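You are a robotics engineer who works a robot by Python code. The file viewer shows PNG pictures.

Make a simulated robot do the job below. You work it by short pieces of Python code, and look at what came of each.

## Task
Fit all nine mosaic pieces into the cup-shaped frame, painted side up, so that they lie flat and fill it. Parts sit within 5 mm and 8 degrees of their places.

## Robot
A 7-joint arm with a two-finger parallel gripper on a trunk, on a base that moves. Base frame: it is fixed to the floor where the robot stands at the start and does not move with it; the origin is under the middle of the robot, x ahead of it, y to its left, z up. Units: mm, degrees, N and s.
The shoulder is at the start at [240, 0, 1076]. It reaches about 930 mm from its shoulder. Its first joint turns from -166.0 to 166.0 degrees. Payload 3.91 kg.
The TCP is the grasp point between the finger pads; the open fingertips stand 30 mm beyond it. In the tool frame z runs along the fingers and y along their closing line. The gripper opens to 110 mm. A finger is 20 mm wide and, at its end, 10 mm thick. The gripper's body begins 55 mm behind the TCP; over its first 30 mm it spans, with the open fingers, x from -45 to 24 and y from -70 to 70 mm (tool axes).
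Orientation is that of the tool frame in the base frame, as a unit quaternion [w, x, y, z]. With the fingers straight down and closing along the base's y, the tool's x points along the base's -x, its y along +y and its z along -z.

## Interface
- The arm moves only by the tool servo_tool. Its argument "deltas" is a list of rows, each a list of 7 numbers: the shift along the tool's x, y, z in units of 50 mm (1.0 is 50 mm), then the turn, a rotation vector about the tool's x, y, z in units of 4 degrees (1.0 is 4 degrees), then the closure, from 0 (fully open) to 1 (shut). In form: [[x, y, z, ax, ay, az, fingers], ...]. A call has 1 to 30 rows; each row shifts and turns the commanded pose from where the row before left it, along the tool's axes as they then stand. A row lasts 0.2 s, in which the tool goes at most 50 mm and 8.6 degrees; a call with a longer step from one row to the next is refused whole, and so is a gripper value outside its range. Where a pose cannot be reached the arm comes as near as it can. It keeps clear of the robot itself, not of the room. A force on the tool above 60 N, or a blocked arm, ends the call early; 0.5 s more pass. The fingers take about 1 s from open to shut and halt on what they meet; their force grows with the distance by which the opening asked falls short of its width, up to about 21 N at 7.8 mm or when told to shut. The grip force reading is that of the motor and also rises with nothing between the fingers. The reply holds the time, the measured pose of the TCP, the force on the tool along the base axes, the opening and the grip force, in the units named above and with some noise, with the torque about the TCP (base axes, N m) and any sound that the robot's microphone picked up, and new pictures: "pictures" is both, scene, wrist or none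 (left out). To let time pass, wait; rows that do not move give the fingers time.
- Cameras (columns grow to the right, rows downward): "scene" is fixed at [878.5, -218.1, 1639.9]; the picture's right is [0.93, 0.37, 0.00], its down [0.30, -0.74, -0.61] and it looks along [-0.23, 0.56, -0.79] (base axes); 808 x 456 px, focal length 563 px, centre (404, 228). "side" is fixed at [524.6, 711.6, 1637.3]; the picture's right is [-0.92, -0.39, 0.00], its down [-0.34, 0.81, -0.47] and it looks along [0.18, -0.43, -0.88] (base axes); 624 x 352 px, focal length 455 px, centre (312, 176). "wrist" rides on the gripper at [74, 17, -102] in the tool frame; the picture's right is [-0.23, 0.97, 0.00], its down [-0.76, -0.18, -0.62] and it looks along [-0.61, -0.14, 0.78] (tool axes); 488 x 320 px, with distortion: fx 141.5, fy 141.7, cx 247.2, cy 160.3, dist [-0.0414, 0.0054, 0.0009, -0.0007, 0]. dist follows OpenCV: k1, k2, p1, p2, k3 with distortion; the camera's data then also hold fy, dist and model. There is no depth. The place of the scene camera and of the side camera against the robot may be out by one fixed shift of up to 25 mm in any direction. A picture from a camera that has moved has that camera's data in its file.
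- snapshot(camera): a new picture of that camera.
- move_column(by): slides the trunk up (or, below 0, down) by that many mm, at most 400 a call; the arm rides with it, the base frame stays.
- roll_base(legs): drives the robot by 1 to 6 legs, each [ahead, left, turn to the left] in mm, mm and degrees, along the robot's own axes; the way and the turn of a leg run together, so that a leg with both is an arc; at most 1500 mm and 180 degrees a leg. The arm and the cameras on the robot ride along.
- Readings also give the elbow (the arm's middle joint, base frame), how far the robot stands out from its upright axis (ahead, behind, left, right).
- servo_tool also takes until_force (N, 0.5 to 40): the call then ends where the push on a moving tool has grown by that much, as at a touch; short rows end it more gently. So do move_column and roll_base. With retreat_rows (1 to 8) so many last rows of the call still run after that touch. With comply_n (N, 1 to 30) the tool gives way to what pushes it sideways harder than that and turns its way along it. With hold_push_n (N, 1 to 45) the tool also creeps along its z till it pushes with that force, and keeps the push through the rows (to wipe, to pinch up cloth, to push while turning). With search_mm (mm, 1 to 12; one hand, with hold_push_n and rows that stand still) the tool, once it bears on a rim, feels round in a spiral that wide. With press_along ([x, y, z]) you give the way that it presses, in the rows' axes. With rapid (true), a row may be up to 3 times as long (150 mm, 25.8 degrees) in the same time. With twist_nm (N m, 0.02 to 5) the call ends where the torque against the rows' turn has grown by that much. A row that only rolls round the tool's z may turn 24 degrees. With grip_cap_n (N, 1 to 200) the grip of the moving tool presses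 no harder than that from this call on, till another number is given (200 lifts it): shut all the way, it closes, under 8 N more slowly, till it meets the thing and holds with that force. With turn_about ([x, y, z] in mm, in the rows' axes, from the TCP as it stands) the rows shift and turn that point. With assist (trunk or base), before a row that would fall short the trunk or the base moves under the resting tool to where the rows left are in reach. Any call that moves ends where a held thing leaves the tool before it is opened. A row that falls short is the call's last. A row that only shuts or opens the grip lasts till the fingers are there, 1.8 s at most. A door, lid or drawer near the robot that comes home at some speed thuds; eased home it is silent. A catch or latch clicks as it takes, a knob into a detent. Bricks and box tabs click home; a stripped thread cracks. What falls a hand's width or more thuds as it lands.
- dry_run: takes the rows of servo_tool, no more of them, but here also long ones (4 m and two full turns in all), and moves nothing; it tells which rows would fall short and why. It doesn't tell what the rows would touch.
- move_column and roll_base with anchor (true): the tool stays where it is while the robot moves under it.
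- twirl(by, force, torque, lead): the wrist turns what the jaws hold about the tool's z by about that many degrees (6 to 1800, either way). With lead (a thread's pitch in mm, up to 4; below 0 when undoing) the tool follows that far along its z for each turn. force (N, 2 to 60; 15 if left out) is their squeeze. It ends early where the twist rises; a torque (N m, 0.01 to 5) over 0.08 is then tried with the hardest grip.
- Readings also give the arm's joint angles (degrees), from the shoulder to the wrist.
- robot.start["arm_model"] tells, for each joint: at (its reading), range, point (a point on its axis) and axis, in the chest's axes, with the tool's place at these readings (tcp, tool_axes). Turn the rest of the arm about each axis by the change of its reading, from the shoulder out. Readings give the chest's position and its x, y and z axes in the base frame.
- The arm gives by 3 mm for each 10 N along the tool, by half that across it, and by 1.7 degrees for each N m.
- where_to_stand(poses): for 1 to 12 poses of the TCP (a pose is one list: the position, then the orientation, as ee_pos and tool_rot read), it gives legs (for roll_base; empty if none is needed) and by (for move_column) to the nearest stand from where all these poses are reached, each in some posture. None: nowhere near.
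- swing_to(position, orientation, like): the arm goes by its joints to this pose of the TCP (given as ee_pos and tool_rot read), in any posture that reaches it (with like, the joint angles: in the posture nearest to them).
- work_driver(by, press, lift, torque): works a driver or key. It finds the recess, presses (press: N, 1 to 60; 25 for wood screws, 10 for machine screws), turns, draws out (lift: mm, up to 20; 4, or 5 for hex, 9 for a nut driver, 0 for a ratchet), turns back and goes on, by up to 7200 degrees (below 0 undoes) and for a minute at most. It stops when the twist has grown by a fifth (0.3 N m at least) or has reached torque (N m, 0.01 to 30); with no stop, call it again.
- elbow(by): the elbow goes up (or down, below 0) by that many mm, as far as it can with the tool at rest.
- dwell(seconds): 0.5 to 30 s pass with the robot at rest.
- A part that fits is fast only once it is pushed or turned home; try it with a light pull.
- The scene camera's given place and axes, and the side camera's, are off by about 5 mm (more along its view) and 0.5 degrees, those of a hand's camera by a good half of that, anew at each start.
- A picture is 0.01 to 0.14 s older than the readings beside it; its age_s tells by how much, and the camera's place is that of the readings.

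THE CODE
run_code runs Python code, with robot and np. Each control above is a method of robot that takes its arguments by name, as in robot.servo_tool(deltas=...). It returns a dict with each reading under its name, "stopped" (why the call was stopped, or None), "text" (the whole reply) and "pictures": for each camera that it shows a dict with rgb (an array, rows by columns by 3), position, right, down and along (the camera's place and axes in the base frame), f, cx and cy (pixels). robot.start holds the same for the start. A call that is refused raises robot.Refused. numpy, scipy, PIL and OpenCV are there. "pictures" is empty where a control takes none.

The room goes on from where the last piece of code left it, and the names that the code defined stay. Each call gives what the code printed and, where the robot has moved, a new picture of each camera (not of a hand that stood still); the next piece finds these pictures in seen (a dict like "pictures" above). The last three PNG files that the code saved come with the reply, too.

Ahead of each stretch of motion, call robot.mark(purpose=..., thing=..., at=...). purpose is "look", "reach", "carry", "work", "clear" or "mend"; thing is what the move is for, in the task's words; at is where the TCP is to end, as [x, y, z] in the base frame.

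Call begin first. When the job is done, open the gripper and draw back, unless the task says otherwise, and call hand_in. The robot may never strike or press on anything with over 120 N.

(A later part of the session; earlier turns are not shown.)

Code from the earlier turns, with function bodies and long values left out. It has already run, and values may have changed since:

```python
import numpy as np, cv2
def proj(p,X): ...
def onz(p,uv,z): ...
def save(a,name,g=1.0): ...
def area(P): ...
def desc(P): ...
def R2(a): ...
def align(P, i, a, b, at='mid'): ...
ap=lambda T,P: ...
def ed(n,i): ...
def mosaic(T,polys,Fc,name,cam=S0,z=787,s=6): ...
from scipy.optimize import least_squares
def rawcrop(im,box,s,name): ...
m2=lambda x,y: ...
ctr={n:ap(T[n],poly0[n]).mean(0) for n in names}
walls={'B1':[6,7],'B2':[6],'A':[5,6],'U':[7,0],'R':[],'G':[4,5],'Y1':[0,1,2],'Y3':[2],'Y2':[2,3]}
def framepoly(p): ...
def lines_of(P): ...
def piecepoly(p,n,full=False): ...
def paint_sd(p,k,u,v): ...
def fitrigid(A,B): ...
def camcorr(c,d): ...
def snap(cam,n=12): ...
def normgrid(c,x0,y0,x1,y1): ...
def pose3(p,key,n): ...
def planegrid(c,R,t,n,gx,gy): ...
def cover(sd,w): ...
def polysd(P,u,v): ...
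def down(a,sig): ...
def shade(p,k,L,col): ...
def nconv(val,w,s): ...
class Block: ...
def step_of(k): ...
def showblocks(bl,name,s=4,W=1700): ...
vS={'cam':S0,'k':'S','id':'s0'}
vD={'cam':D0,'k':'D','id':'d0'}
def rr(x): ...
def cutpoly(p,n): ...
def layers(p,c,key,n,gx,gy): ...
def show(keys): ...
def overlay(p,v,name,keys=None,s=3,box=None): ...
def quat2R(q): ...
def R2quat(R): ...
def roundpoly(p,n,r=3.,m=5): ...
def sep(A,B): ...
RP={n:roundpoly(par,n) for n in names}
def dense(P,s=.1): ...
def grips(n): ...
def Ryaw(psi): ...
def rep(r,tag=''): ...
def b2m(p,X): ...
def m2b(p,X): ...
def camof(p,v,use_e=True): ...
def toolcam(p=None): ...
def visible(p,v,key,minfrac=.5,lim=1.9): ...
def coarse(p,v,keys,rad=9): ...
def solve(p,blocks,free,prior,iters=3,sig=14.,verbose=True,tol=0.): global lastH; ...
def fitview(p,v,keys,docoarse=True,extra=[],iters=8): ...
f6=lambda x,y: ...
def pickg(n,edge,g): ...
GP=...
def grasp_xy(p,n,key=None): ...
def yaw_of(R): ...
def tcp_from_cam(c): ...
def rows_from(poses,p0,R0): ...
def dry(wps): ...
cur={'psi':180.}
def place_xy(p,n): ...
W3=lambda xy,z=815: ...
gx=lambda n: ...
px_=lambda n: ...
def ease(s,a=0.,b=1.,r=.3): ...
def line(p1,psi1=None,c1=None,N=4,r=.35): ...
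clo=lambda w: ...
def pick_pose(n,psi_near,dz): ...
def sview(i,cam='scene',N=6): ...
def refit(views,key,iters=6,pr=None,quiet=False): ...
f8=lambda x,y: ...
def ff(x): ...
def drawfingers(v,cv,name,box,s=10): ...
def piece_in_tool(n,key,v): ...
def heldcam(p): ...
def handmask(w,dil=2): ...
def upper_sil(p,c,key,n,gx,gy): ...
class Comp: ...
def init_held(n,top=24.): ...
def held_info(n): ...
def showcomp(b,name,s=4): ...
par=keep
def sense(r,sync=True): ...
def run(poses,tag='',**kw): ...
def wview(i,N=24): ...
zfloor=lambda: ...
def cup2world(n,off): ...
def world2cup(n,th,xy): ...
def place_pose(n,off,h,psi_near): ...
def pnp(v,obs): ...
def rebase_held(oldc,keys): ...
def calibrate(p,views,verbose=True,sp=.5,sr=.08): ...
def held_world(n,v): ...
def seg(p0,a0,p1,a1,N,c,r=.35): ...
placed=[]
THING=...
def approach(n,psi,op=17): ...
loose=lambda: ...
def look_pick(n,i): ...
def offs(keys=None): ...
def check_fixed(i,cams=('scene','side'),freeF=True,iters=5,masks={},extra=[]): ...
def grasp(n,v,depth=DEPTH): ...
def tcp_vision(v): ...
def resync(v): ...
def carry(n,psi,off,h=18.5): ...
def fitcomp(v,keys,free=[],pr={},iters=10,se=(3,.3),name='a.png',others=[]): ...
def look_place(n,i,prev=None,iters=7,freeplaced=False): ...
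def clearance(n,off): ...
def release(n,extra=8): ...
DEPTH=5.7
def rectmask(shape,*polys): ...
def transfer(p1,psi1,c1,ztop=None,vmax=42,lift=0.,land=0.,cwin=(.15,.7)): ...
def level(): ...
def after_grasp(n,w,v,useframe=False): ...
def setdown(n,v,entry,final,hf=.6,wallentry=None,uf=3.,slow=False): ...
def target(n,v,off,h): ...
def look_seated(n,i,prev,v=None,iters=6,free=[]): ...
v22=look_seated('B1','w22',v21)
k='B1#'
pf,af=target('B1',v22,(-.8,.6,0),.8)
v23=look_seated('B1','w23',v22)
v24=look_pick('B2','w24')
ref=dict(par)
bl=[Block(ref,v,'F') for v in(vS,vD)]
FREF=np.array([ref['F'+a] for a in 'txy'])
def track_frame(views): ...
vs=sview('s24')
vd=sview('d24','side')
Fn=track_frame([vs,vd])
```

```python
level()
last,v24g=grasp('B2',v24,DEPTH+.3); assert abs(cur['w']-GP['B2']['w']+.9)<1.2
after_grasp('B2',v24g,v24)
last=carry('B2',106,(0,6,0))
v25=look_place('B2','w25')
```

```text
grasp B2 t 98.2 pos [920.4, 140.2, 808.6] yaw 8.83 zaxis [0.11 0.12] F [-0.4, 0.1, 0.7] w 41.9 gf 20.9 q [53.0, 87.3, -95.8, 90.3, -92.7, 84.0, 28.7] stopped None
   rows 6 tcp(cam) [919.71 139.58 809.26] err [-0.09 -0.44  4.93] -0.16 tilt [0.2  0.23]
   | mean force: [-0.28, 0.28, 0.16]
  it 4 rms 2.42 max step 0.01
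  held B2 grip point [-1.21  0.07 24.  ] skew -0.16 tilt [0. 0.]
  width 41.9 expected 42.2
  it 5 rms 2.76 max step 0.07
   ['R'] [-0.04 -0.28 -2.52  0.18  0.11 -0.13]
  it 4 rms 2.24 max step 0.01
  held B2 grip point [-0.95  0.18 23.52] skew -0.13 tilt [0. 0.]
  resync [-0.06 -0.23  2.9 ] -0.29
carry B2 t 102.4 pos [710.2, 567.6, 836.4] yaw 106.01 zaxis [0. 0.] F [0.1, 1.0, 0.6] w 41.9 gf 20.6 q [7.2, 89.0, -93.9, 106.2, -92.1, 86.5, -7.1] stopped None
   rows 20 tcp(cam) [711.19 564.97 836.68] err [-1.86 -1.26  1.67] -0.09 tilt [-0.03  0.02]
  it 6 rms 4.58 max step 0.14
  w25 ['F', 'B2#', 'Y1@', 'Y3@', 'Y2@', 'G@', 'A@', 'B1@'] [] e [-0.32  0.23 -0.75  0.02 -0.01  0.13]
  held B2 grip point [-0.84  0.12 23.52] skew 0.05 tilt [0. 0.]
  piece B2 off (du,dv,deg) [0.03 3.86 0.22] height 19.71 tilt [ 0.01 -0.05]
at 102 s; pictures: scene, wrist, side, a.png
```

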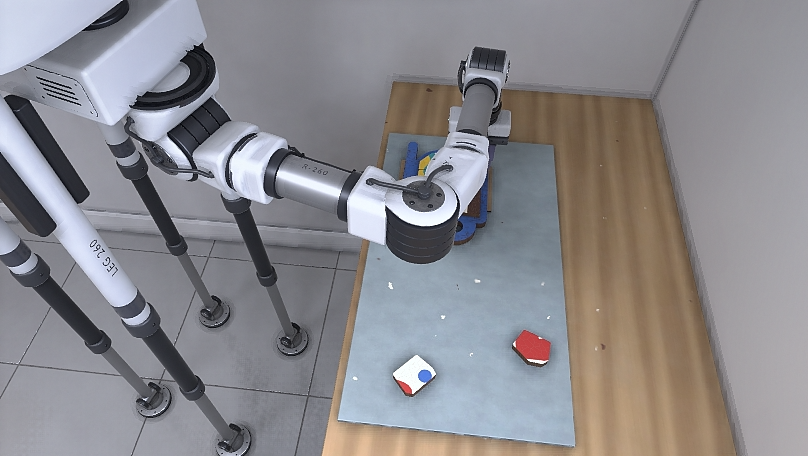

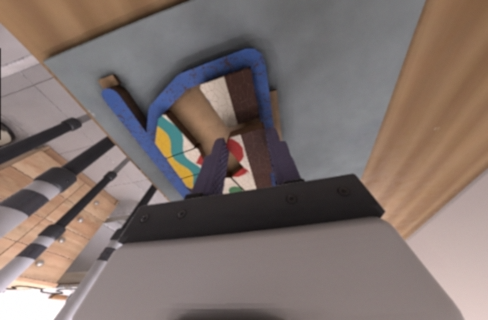

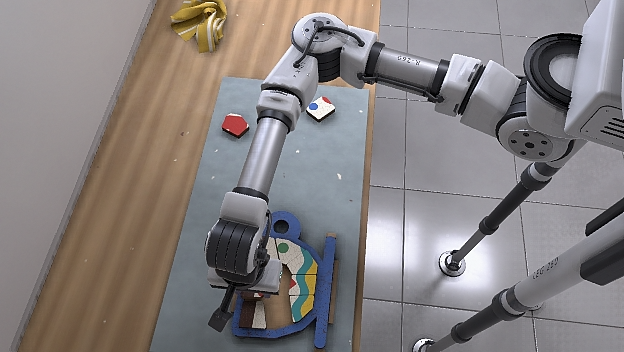

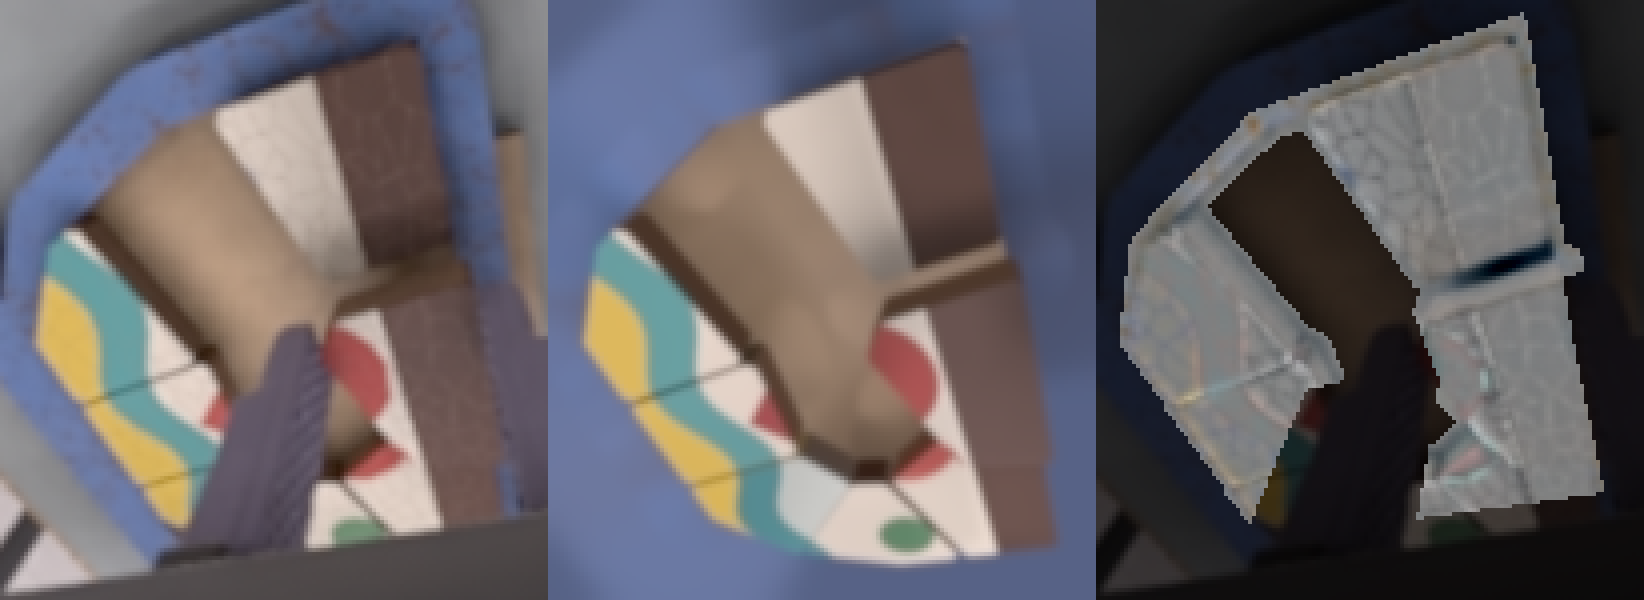

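```python
print(clearance('B2',(-.2,-.8,0)))
last=setdown('B2',v25,(0,5,0),(-.25,.5,0),wallentry=(-.2,-.8,0),slow=True)
v26=look_seated('B2','w26',v25)
```

```text
{'A': 0.9, 'B1': 1.08, 'W6': 1.35}
  entry {'A': 1.83, 'B1': 1.92, 'W6': -4.45} final {'A': 1.2, 'B1': 1.16, 'W6': 0.05}
set down B2 t 106.0 pos [707.7, 565.6, 818.7] yaw 105.94 zaxis [0. 0.] F [-0.5, -0.9, 0.0] w 41.9 gf 21.2 q [7.1, 87.8, -95.7, 106.3, -93.7, 85.2, -6.6] stopped None
   rows 17 tcp(cam) [707.24 565.06 817.95] err [-2.55 -0.53  1.99] 0.03 tilt [-0.1  -0.03]
   | mean force: [-0.72, 0.26, -0.08]
  piece B2 off (du,dv,deg) [-1.12  0.01  0.12] height 0.93 tilt [0.08 0.01]
  it 5 rms 2.97 max step 0.06
  w26 ['F', 'Y1@', 'Y3@', 'Y2@', 'G@', 'A@', 'B1@', 'B2@'] [] e [ 0.36 -0.   -0.24  0.05 -0.04  0.15]
    B2@ [-0.7   0.84 -0.19]
   height 1.96 {'A': 1.67, 'B1': 0.82, 'W6': -0.37}
at 106 s; pictures: scene, wrist, side, a.png
```

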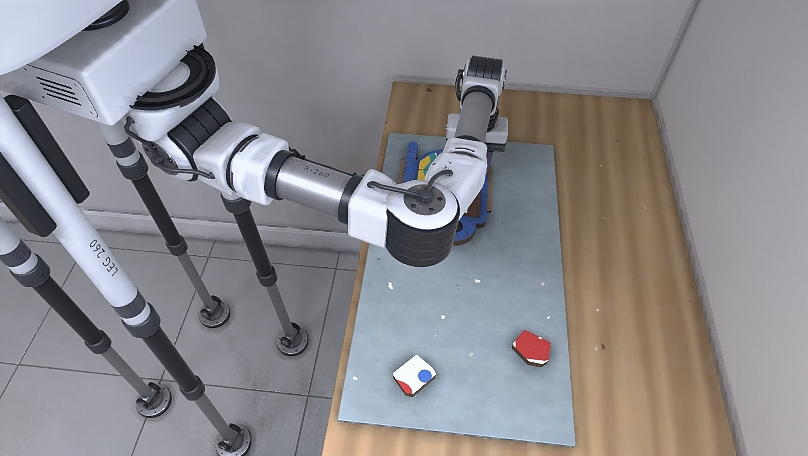

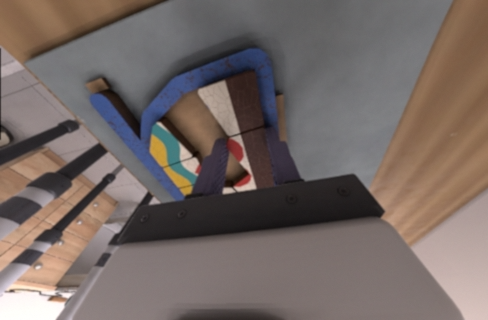

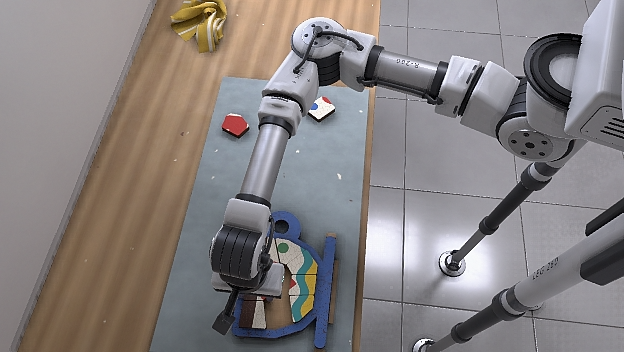

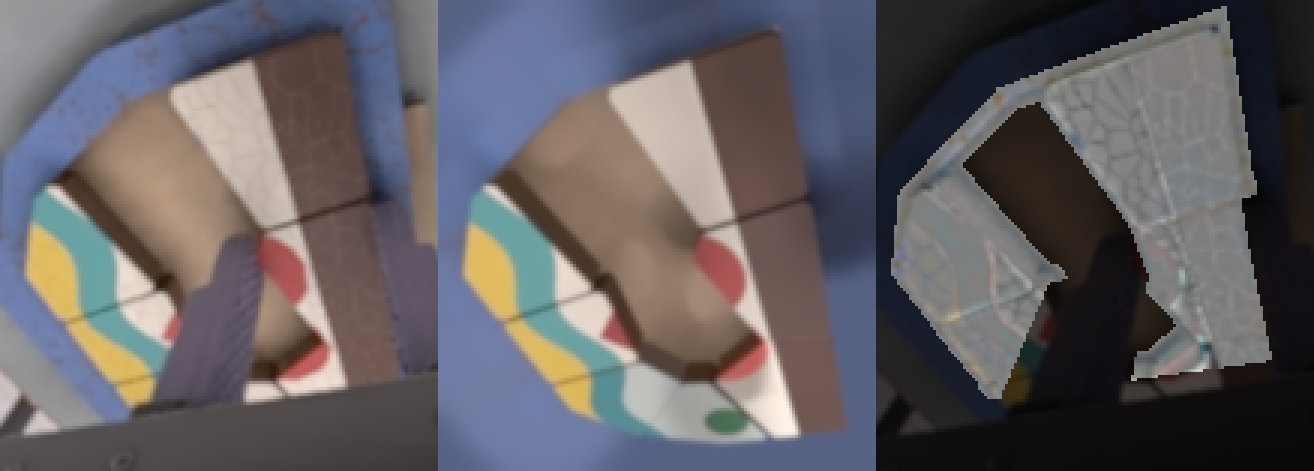

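```python
resync(v26); last=release('B2')
last=approach('U',147)
v27=look_pick('U','w27')
vs=sview('s27'); vd=sview('d27','side'); Fn=track_frame([vs,vd]); par.update(Ft=Fn[0],Fx=Fn[1],Fy=Fn[2]); check_fixed(27,freeF=False,iters=6)
from scipy.optimize import minimize
def clear_raw(n,off,usewalls=True):
    th,xy=cup2world(n,np.array(off,float)); Q=(RP[n]-ctr[n])@R2(th).T+xy
    out=[sep(Q,(RP[k[:-1]]-ctr[k[:-1]])@R2(par[k+'t']).T+[par[k+'x'],par[k+'y']]) for k in placed]
    if usewalls:
        N,O=lines_of((framepoly(par)-ctr['F'])@R2(par['Ft']).T+[par['Fx'],par['Fy']]); out+=[O[i]-(Q@N[i]).max()+.2 for i in walls[n]]
    return np.array(out)
def best(n,usewalls=True,x0=(0,0,0),reg=.01):
    from scipy.special import logsumexp
    o=minimize(lambda x:logsumexp(-8*clear_raw(n,x,usewalls))/8+reg*np.sum((x-x0)**2),x0,method='Nelder-Mead',options=dict(initial_simplex=np.vstack([x0,np.array(x0)+np.eye(3)*.5]))); print(n,o.x.round(2),clearance(n,o.x)); return o.x
best('U'); best('U',False,(-3,-1,0))
```

```text
resync [-1.92 -0.19  2.  ] 0.19
release B2 t 106.8 pos [706.8, 564.9, 816.6] yaw 105.94 zaxis [-0.16 -0.02] F [0.2, 0.2, -0.1] w 51.0 gf 0.1 q [7.1, 87.7, -95.8, 106.3, -93.8, 85.1, -6.6] stopped None
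   rows 1 tcp(cam) [708.2  565.03 817.67] err [ 0.32 -0.37 -0.28] -0.12 tilt [-0.08 -0.05]
   | mean force: [-0.26, -0.13, 0.01]
approach U t 111.0 pos [766.3, 118.3, 822.9] yaw 146.65 zaxis [0. 0.] F [-0.6, -0.5, -0.4] w 75.4 gf 0.0 q [74.7, 89.8, -96.0, 122.1, -93.4, 84.9, -99.2] stopped None
   rows 20 tcp(cam) [767.32 118.22 821.86] err [ 1.7  -0.41 -0.77] 0.04 tilt [ 0.01 -0.03]
  it 5 rms 4.93 max step 0.06
w27 ['U', 'R'] e [-0.46  0.26 -1.26 -0.25 -0.43  0.02] sd [0.07 0.11 0.08 0.04 0.03 0.01]
  in tool (array([ 2.36, -0.63, 37.6 ]), np.float64(0.07))
   frame since start: deg -0.18 dx 0.39 dy 0.21 rms 0.054
  it 4 rms 6.63 max step 0.02
   frame moved [0. 0. 0.]
    Y1@ [ 0.1   0.29 -0.59]
    Y3@ [0.27 0.22 0.06]
    Y2@ [0.49 0.2  0.05]
    G@ [ 0.01 -0.65 -0.02]
    A@ [-0.25  0.81 -0.12]
    B1@ [-0.39  0.76 -0.32]
    B2@ [-0.12  0.78 -0.3 ]
U [ 0.57  0.43 -0.45] {'Y1': 1.29, 'Y3': 1.64, 'B1': 1.86, 'B2': 1.22, 'W7': 1.17, 'W0': 1.09}
U [-2.91 -0.21 -0.32] {'Y1': 1.55, 'Y3': 4.4, 'B1': 1.56, 'B2': 3.81, 'W7': -2.35, 'W0': -2.32}
at 111 s; pictures: scene, wrist, side, a.png, b.png, c.png
```

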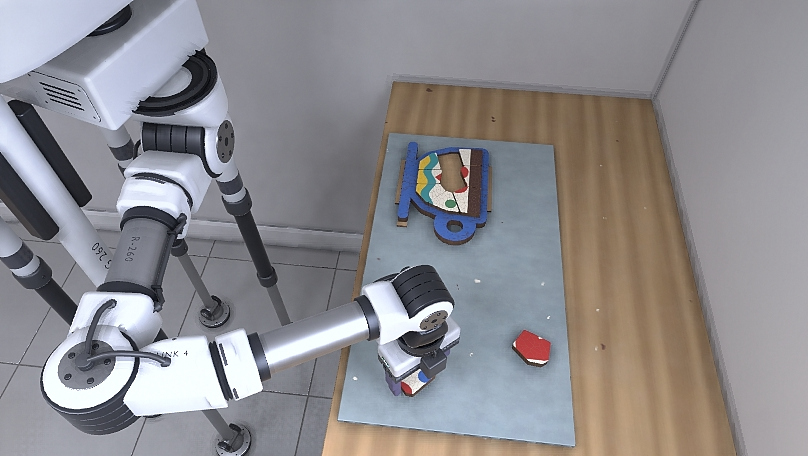

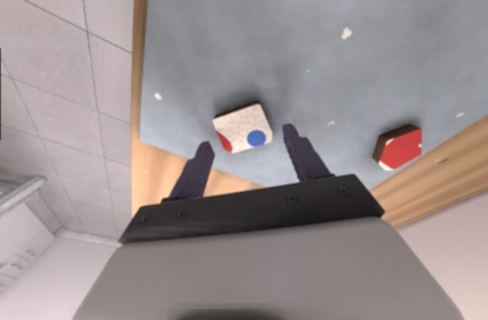

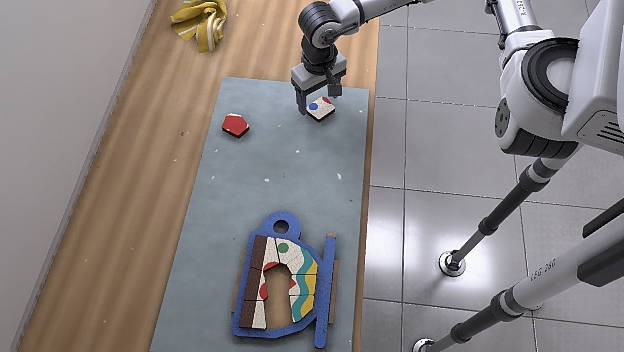

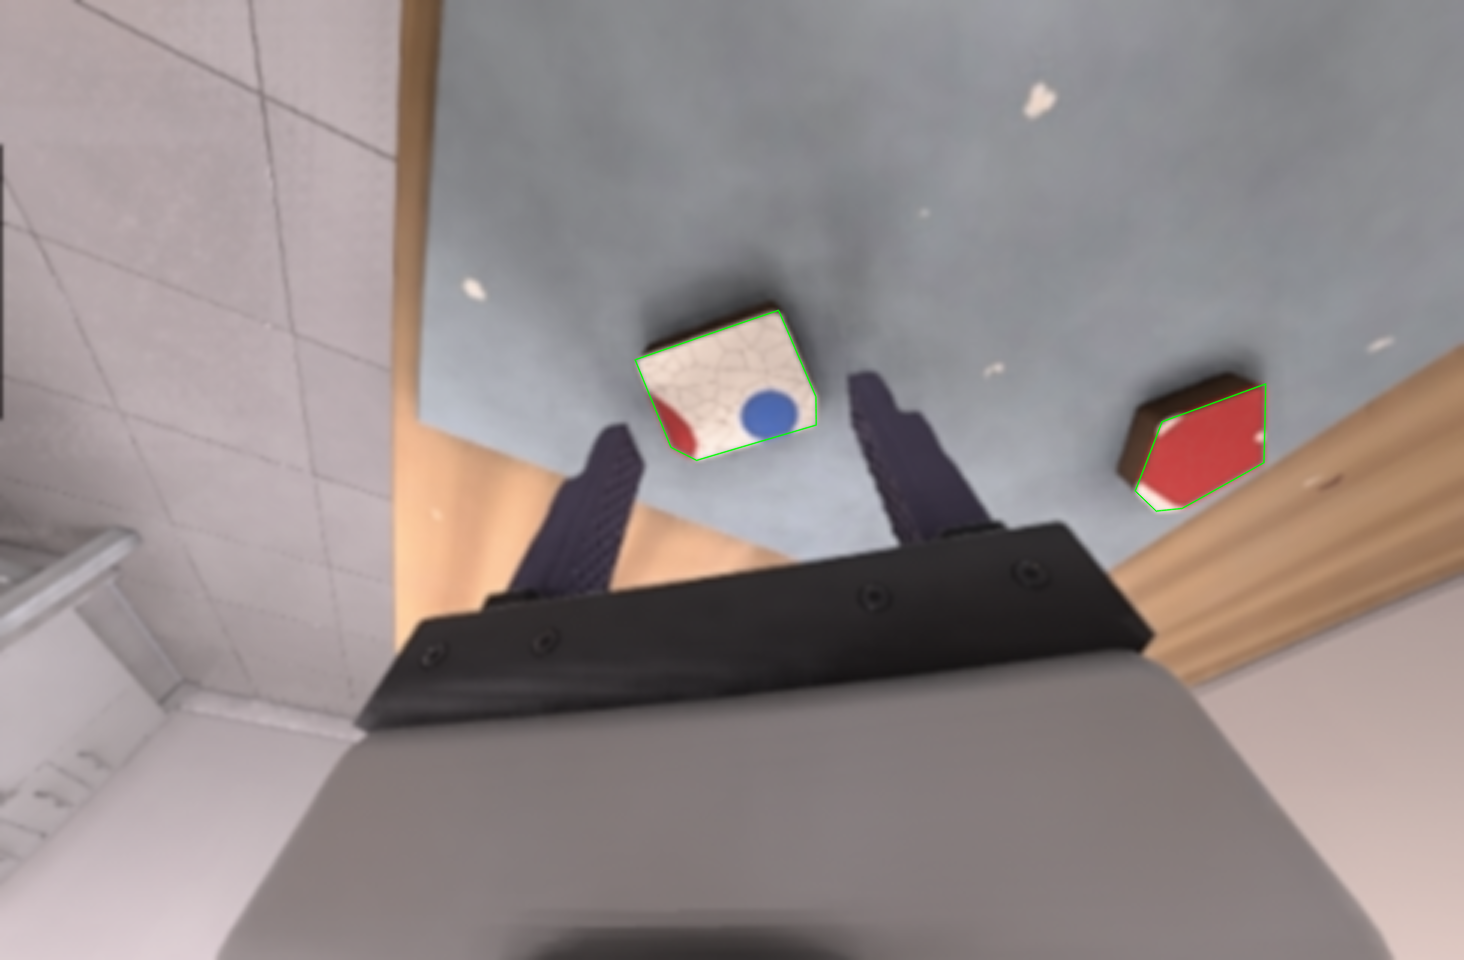

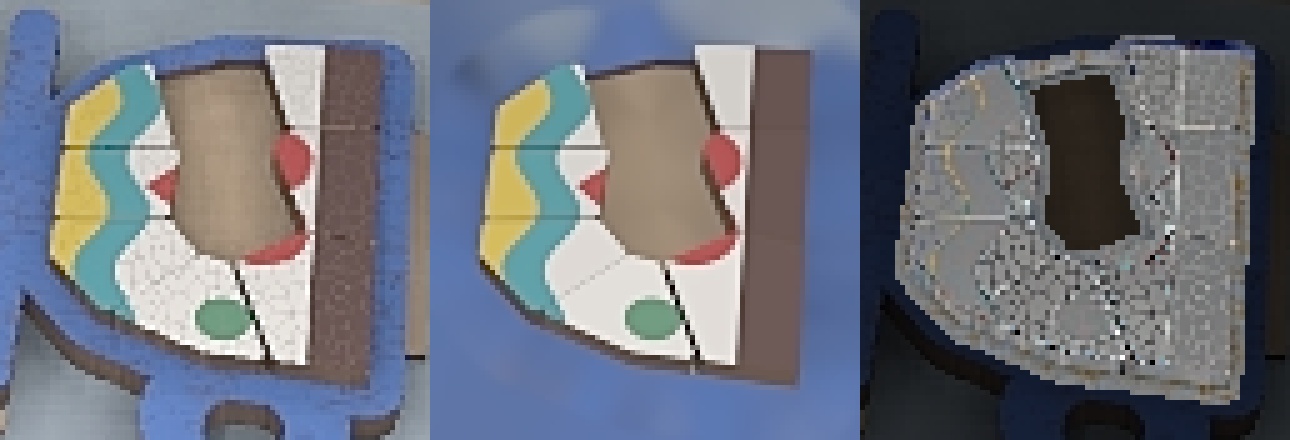

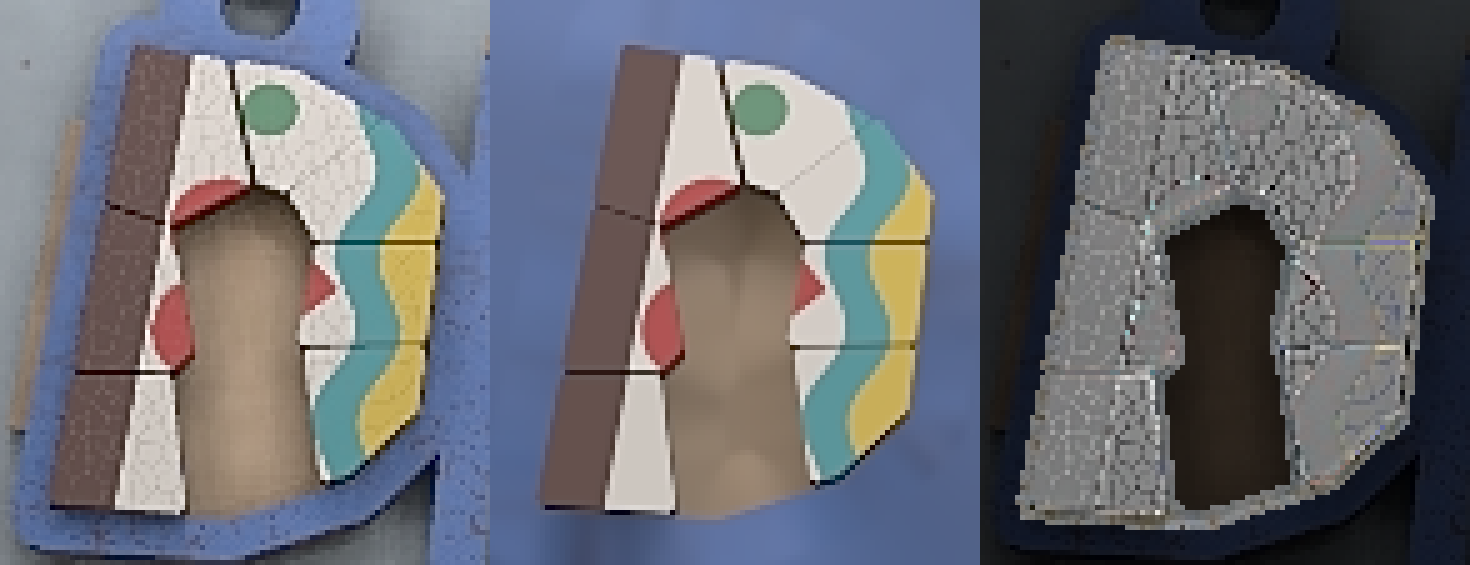

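```python
last,v27g=grasp('U',v27,DEPTH+.3); assert abs(cur['w']-GP['U']['w']+.9)<1.2
after_grasp('U',v27g,v27)
def free_z(n,w):
    global par
    key=n+'#'; keep=par; par=dict(par); b=Comp(par,w,[key]); solve(par,[b],[key+a for a in 'txyz'],{},10,verbose=1,tol=.01); held_info(n); par=keep
free_z('U',v27g)
last=carry('U',206,(-2,0,-.35))
v28=look_place('U','w28')
```

```text
grasp U t 113.4 pos [763.4, 119.0, 808.6] yaw 146.65 zaxis [0. 0.] F [0.9, -0.6, 0.1] w 57.1 gf 21.3 q [74.8, 88.9, -97.8, 122.3, -95.1, 83.9, -99.0] stopped None
   rows 6 tcp(cam) [765.13 118.72 808.11] err [ 1.54 -0.49 -0.9 ] 0.17 tilt [ 0.05 -0.06]
   | mean force: [-0.1, 0.0, 0.01]
  it 4 rms 3.24 max step 0.01
  held U grip point [-0.55  0.07 24.  ] skew -0.06 tilt [0. 0.]
  width 57.1 expected 57.5
  it 5 rms 4.02 max step 0.16
   ['R'] [-0.13  0.25 -2.19 -0.26 -0.51 -0.03]
  it 2 rms 3.17 max step 0.01
  held U grip point [-0.26  0.13 23.26] skew -0.02 tilt [0. 0.]
  resync [ 2.09 -0.55 -2.04] 0.13
  it 4 rms 3.13 max step 0.0
  held U grip point [-0.43  0.11 23.7 ] skew -0.06 tilt [0. 0.]
carry U t 117.7 pos [658.7, 584.3, 836.3] yaw -154.46 zaxis [ 0.05 -0.22] F [0.1, -0.9, 0.8] w 57.1 gf 21.4 q [3.1, 89.5, -95.0, 110.1, -92.1, 85.7, -98.6] stopped None
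   rows 20 tcp(cam) [660.91 584.72 836.14] err [0.02 1.06 1.4 ] -0.19 tilt [ 0.07 -0.22]
  it 6 rms 4.12 max step 0.06
  w28 ['F', 'U#', 'Y1@', 'Y3@', 'Y2@', 'G@', 'A@', 'B1@', 'B2@'] ['R'] e [-0.   -0.01 -0.81 -0.04  0.02  0.12]
  held U grip point [-0.09  0.16 23.26] skew 0.02 tilt [0. 0.]
  piece U off (du,dv,deg) [-2.97 -0.15 -0.38] height 19.37 tilt [-0.06  0.26]
at 118 s; pictures: scene, wrist, side, a.png
```

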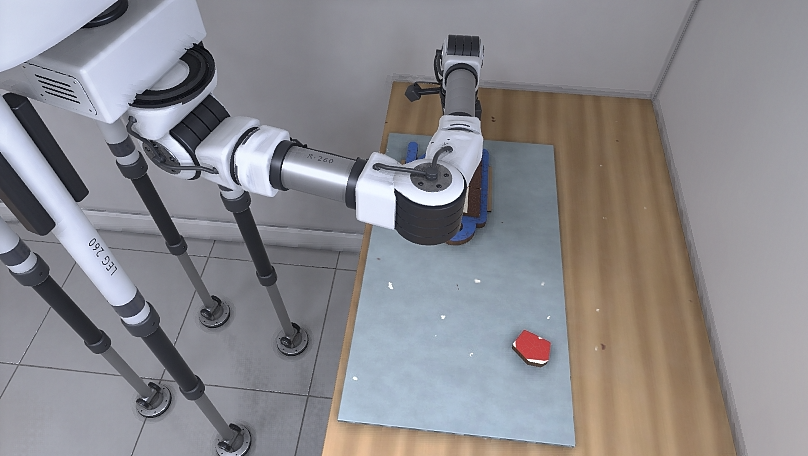

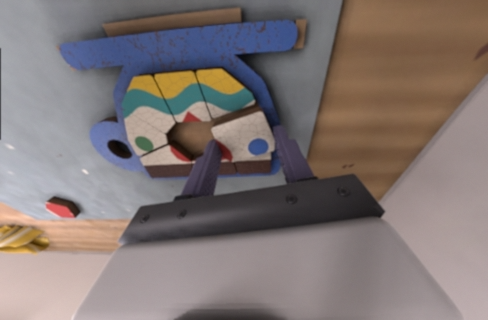

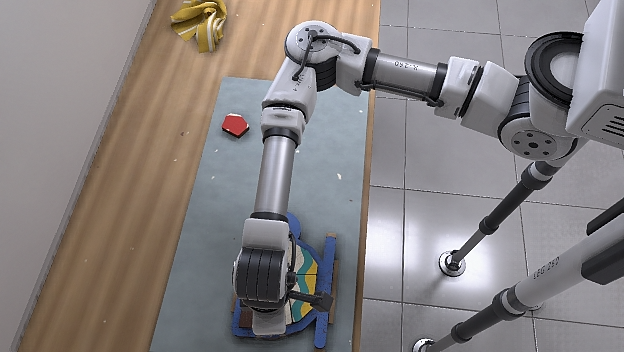

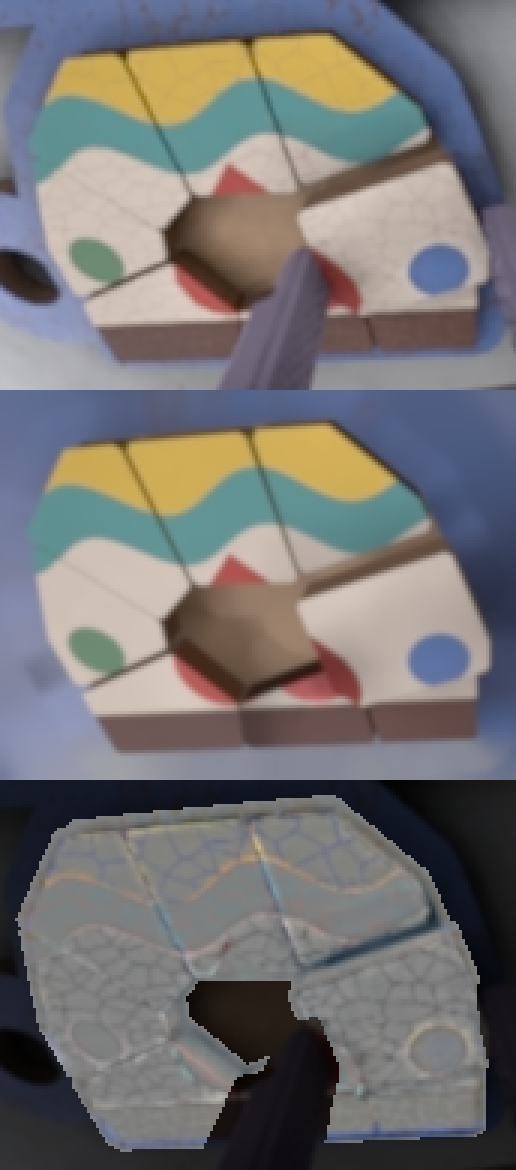

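```python
def finger_clear(n,off,op=0):
    g=GP[n]; th,xy=cup2world(n,np.array(off,float)); nn=g['nn']; tt=np.array([-nn[1],nn[0]]); out={}
    for sg in(-1,1):
        a,b=sg*g['w']/2,sg*(g['w']/2+11+op); Q=np.array([g['g']+nn*x+tt*y for x,y in((a,-10),(b,-10),(b,10),(a,10))]); Q=Q if area(Q)>0 else Q[::-1]
        Q=(Q-ctr[n])@R2(th).T+xy
        for k in placed: out[k]=round(min(out.get(k,99),sep(Q,(RP[k[:-1]]-ctr[k[:-1]])@R2(par[k+'t']).T+[par[k+'x'],par[k+'y']])),1)
    return {k:float(x) for k,x in out.items() if x<8}
print(clearance('U',(1.0,.55,-.45)),finger_clear('U',(1,.55,-.45)),finger_clear('U',(-.5,.1,-.3),4))
last=setdown('U',v28,(-2.8,-.15,-.35),(-.5,.1,-.3),wallentry=(1.0,.55,-.45),slow=True)
v29=look_seated('U','w29',v28)
```

```text
{'Y1': 1.29, 'Y3': 1.41, 'B1': 1.87, 'B2': 0.87, 'W7': 1.61, 'W0': 1.53} {'B1@': 6.9, 'B2@': 3.5} {'B2@': 3.6}
  entry {'Y1': 1.59, 'Y3': 4.33, 'B1': 1.52, 'B2': 3.7, 'W7': -2.24, 'W0': -2.2} final {'Y1': 1.2, 'Y3': 2.41, 'B1': 1.92, 'B2': 2.12, 'W7': 0.07, 'W0': 0.02}
set down U t 121.3 pos [660.0, 582.4, 818.8] yaw -154.46 zaxis [ 0.03 -0.11] F [-0.2, 0.8, -0.6] w 57.1 gf 21.3 q [3.4, 88.4, -96.8, 110.0, -93.8, 84.3, -98.8] stopped None
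   rows 17 tcp(cam) [661.28 581.34 818.09] err [-0.52 -0.02  2.06] -0.33 tilt [-0.12 -0.22]
   | mean force: [-0.03, 0.26, -0.38]
  piece U off (du,dv,deg) [ 0.35 -0.83 -0.44] height 1.28 tilt [0.14 0.26]
  it 5 rms 2.95 max step 0.17
  w29 ['F', 'Y1@', 'Y3@', 'Y2@', 'G@', 'A@', 'B1@', 'B2@', 'U@'] [] e [ 0.59  0.31 -0.82  0.01 -0.13  0.19]
    U@ [ 0.09  0.38 -0.4 ]
   height 1.15 {'Y1': 1.34, 'Y3': 2.03, 'B1': 1.8, 'B2': 1.55, 'W7': 0.68, 'W0': 0.64}
at 121 s; pictures: scene, wrist, side, a.png
```

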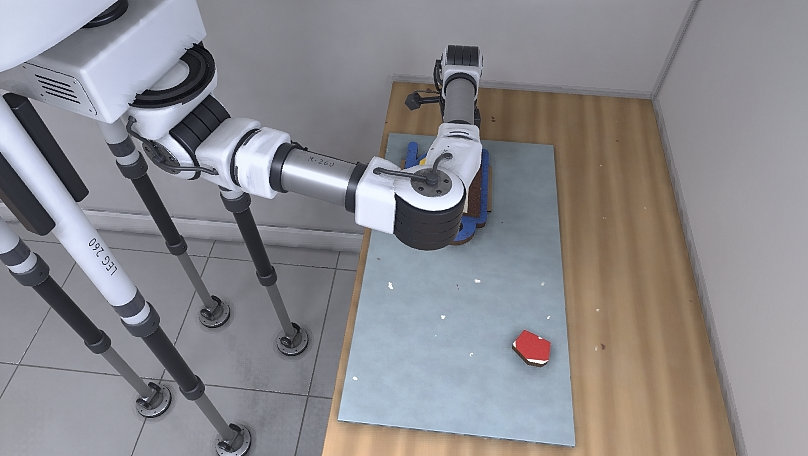

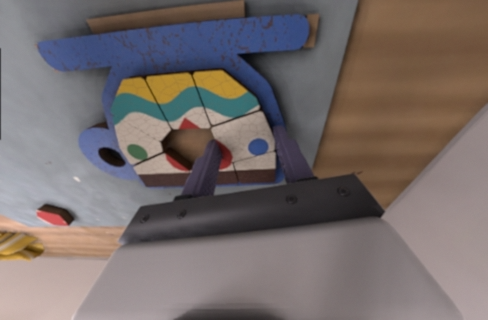

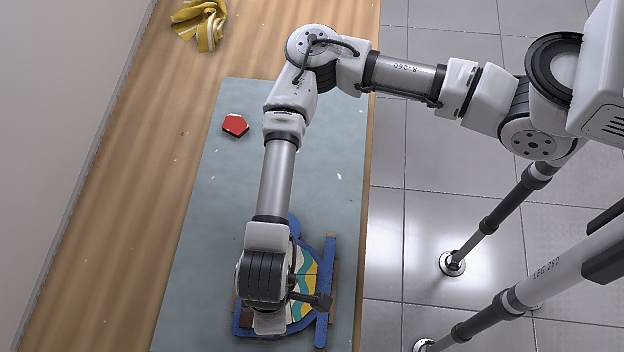

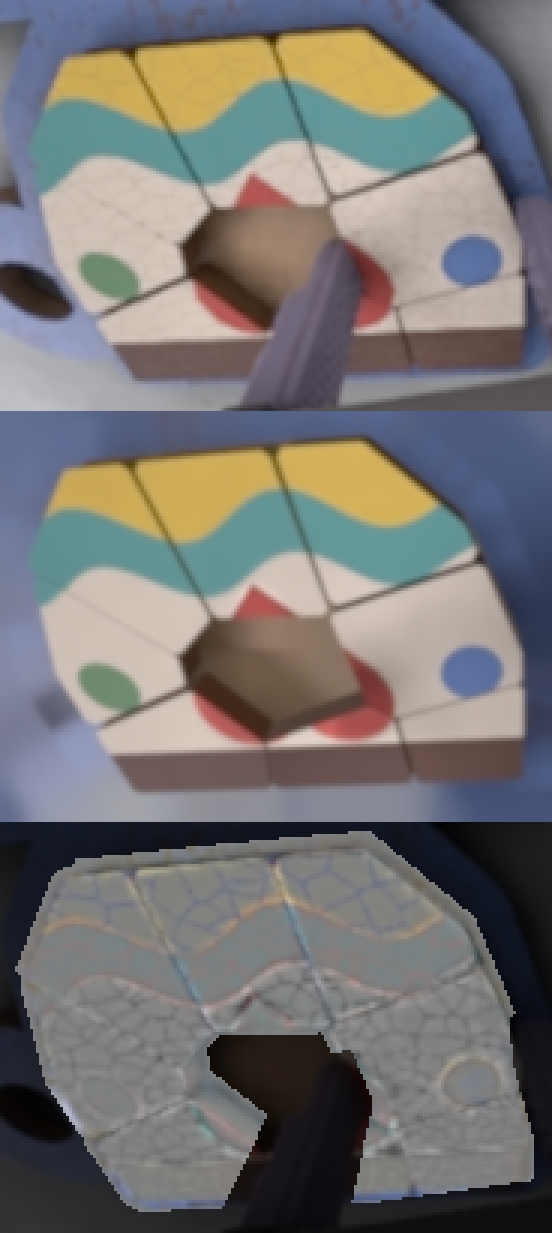

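```python
resync(v29)
d=R2(par['Ft'])@[-.9,-.2]; pf=cur['p']+np.r_[d,-.4]
robot.mark(purpose='carry',thing=THING['U'],at=[float(x) for x in pf])
last=run(seg(cur['p'],cur['psi'],pf,cur['psi'],2,1.,0)+[(pf,cur['psi'],1.)],'seat U',until_force=3.5)
par['U@x']+=d[0]*.7; par['U@y']+=d[1]*.7
last=release('U')
last=approach('R',172)
v30=look_pick('R','w30')
vs=sview('s30'); vd=sview('d30','side'); Fn=track_frame([vs,vd]); par.update(Ft=Fn[0],Fx=Fn[1],Fy=Fn[2]); check_fixed(30,freeF=False,iters=6)
bR=best('R')
```

```text
resync [0.01 0.51 1.74] -0.14
seat U t 122.1 pos [660.8, 583.3, 818.5] yaw -154.46 zaxis [ 0.05 -0.22] F [-0.4, -0.8, 0.2] w 57.1 gf 21.3 q [3.2, 88.4, -96.8, 109.9, -93.8, 84.3, -98.7] stopped None
   rows 3 tcp(cam) [661.24 582.77 817.31] err [-0.14  0.1  -0.05] -0.08 tilt [-0.01 -0.28]
release U t 122.9 pos [659.6, 583.2, 817.2] yaw -154.46 zaxis [ 0.05 -0.22] F [-0.1, 0.6, 0.1] w 66.3 gf 0.1 q [3.1, 88.4, -96.8, 109.8, -93.8, 84.3, -98.7] stopped None
   rows 1 tcp(cam) [661.4  583.38 818.57] err [0.02 0.7  1.2 ] 0.0 tilt [-0.14 -0.23]
   | mean force: [0.33, -0.66, -0.15]
approach R t 126.8 pos [923.5, 234.8, 824.0] yaw 172.32 zaxis [-0.1   0.24] F [-0.2, -0.1, 1.0] w 66.3 gf 0.1 q [43.2, 89.9, -95.7, 90.5, -90.0, 84.1, -125.2] stopped None
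   rows 19 tcp(cam) [924.86 233.86 823.18] err [-1.16 -0.86  0.55] 0.23 tilt [-0.11  0.2 ]
  it 5 rms 3.7 max step 0.61
w30 ['R'] e [ 0.86  3.09 -0.89 -1.11 -0.3  -0.33] sd [0.14 0.56 0.23 0.21 0.05 0.1 ]
  in tool (array([ 0.29,  0.75, 39.61]), np.float64(-0.09))
   frame since start: deg -0.15 dx 0.21 dy 0.52 rms 0.062
  it 4 rms 6.72 max step 0.03
   frame moved [0. 0. 0.]
    Y1@ [ 0.14  0.34 -0.48]
    Y3@ [ 0.23  0.28 -0.19]
    Y2@ [0.52 0.24 0.05]
    G@ [-0.01 -0.59  0.04]
    A@ [-0.34  0.87 -0.08]
    B1@ [-0.38  0.87 -0.37]
    B2@ [-0.06  0.86 -0.41]
    U@ [-0.71  0.77 -0.74]
R [-0.31  0.42 -0.19] {'Y1': 6.83, 'Y3': 1.45, 'Y2': 1.88, 'G': 1.75, 'A': 1.48, 'B2': 1.5, 'U': 1.54}
at 127 s; pictures: scene, wrist, side, a.png, b.png, c.png
```

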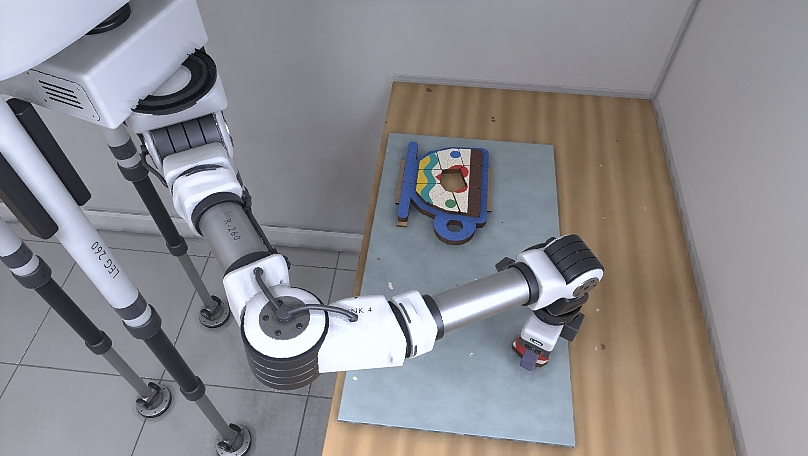

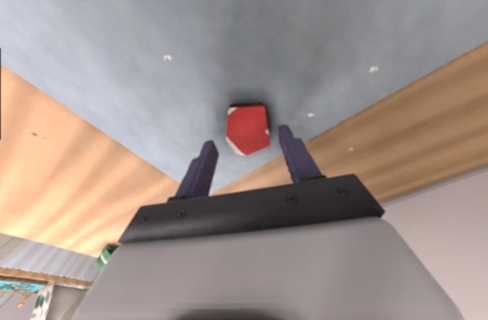

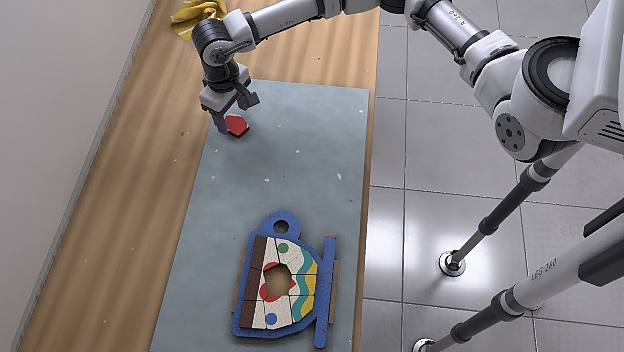

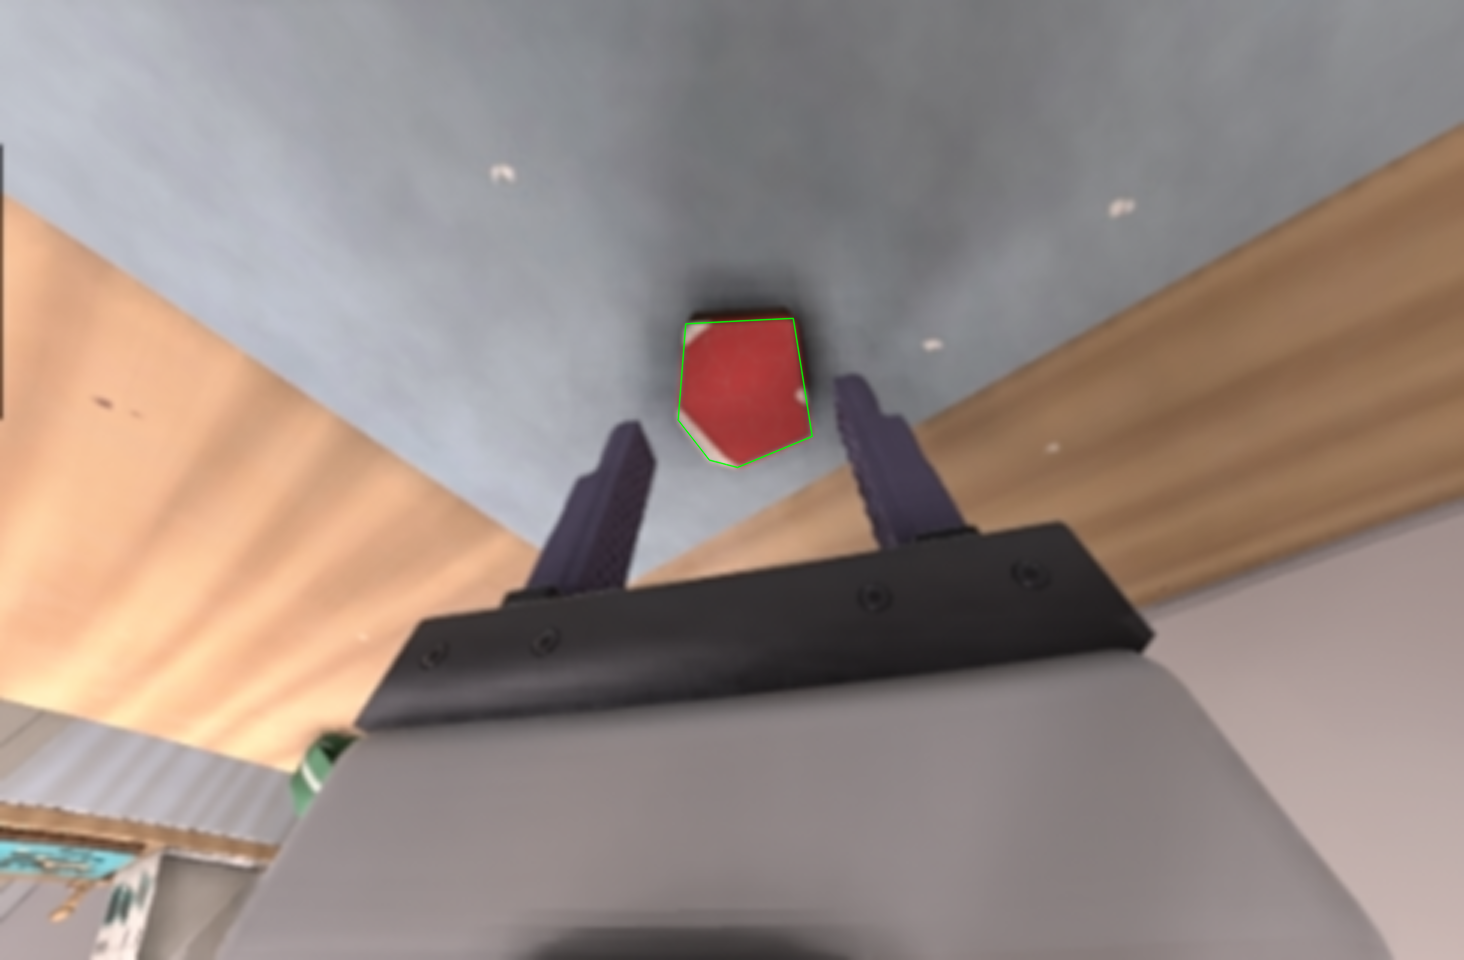

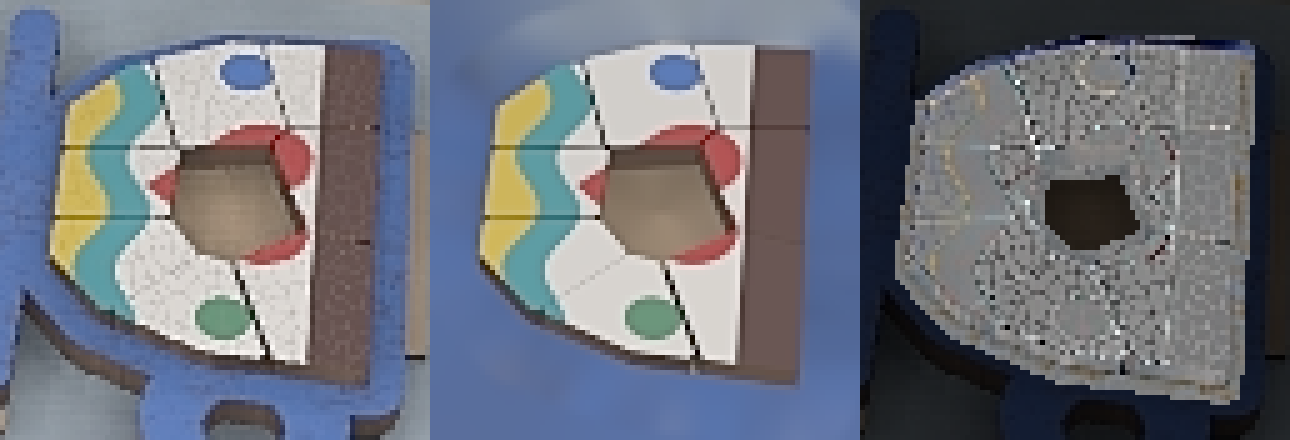

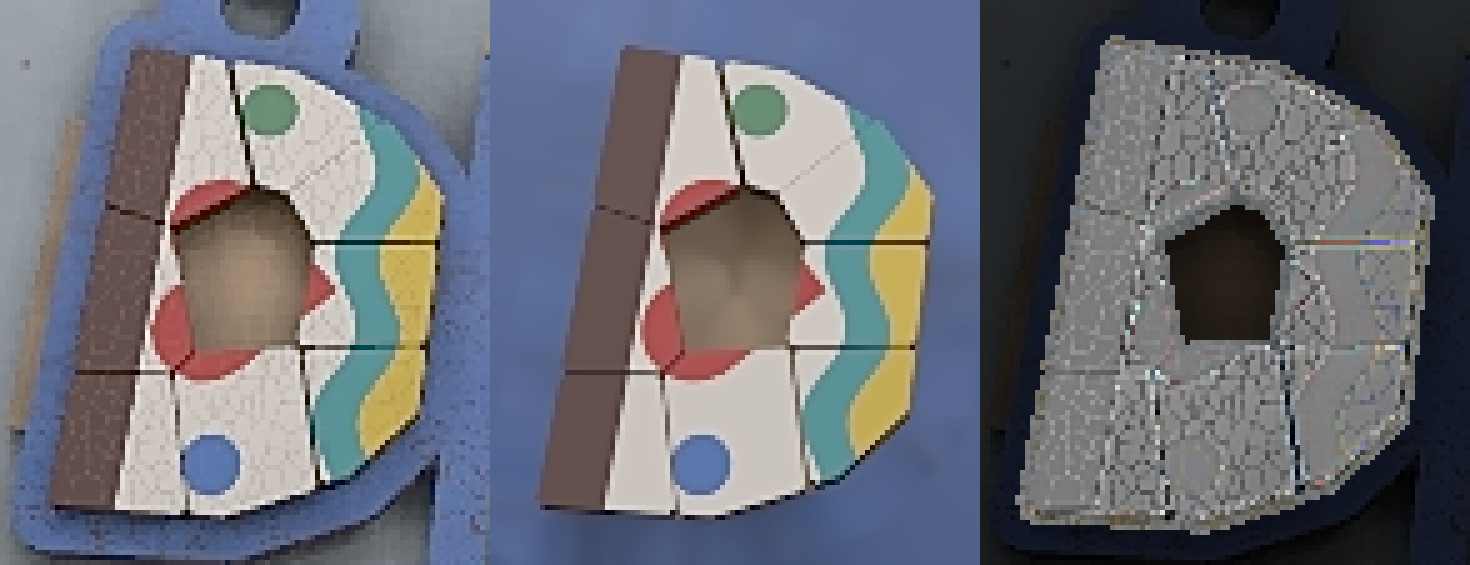

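```python
ek=[f'w30e{i}' for i in range(6)]; par.update(dict(zip(ek,[0.3,0.8,-.7,-.1,-.2,-.1])))
b=Comp(par,v30,['R']); solve(par,[b],ek,{k:(par[k],2 if i<3 else .03) for i,k in enumerate(ek[:5])},10,verbose=1,tol=.02); show(ek); print(piece_in_tool('R','R',v30))
last,v30g=grasp('R',v30,4.3); assert abs(cur['w']-GP['R']['w']+.9)<1.2
free_z('R',v30g)
after_grasp('R',v30g,v30)
```

```text
it 9 rms 2.69 max step 0.17
w30e0=0.99 w30e1=0.57 w30e2=-0.13 w30e3=-0.11 w30e4=-0.19 w30e5=-0.30
(array([ 0.19,  0.8 , 39.74]), np.float64(-0.07))
grasp R t 129.0 pos [924.4, 235.9, 808.2] yaw 172.32 zaxis [0.01 0.11] F [0.4, 0.1, -0.2] w 47.4 gf 21.0 q [42.9, 89.0, -96.8, 90.3, -91.0, 83.1, -124.9] stopped None
   rows 6 tcp(cam) [925.06 236.05 808.73] err [-0.94  0.45  0.14] 0.03 tilt [0.04 0.05]
   | mean force: [0.02, 0.34, 0.0]
  it 4 rms 2.5 max step 0.01
  held R grip point [-0.55  0.03 25.7 ] skew 0.15 tilt [0. 0.]
  width 47.4 expected 47.8
  it 3 rms 2.38 max step 0.01
  held R grip point [-0.2   0.24 24.89] skew 0.38 tilt [0. 0.]
  it 2 rms 2.46 max step 0.0
  held R grip point [-0.49  0.07 25.56] skew 0.22 tilt [0. 0.]
  resync [0.01 0.53 0.63] -0.27
at 129 s; pictures: scene, wrist, side, a.png
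```

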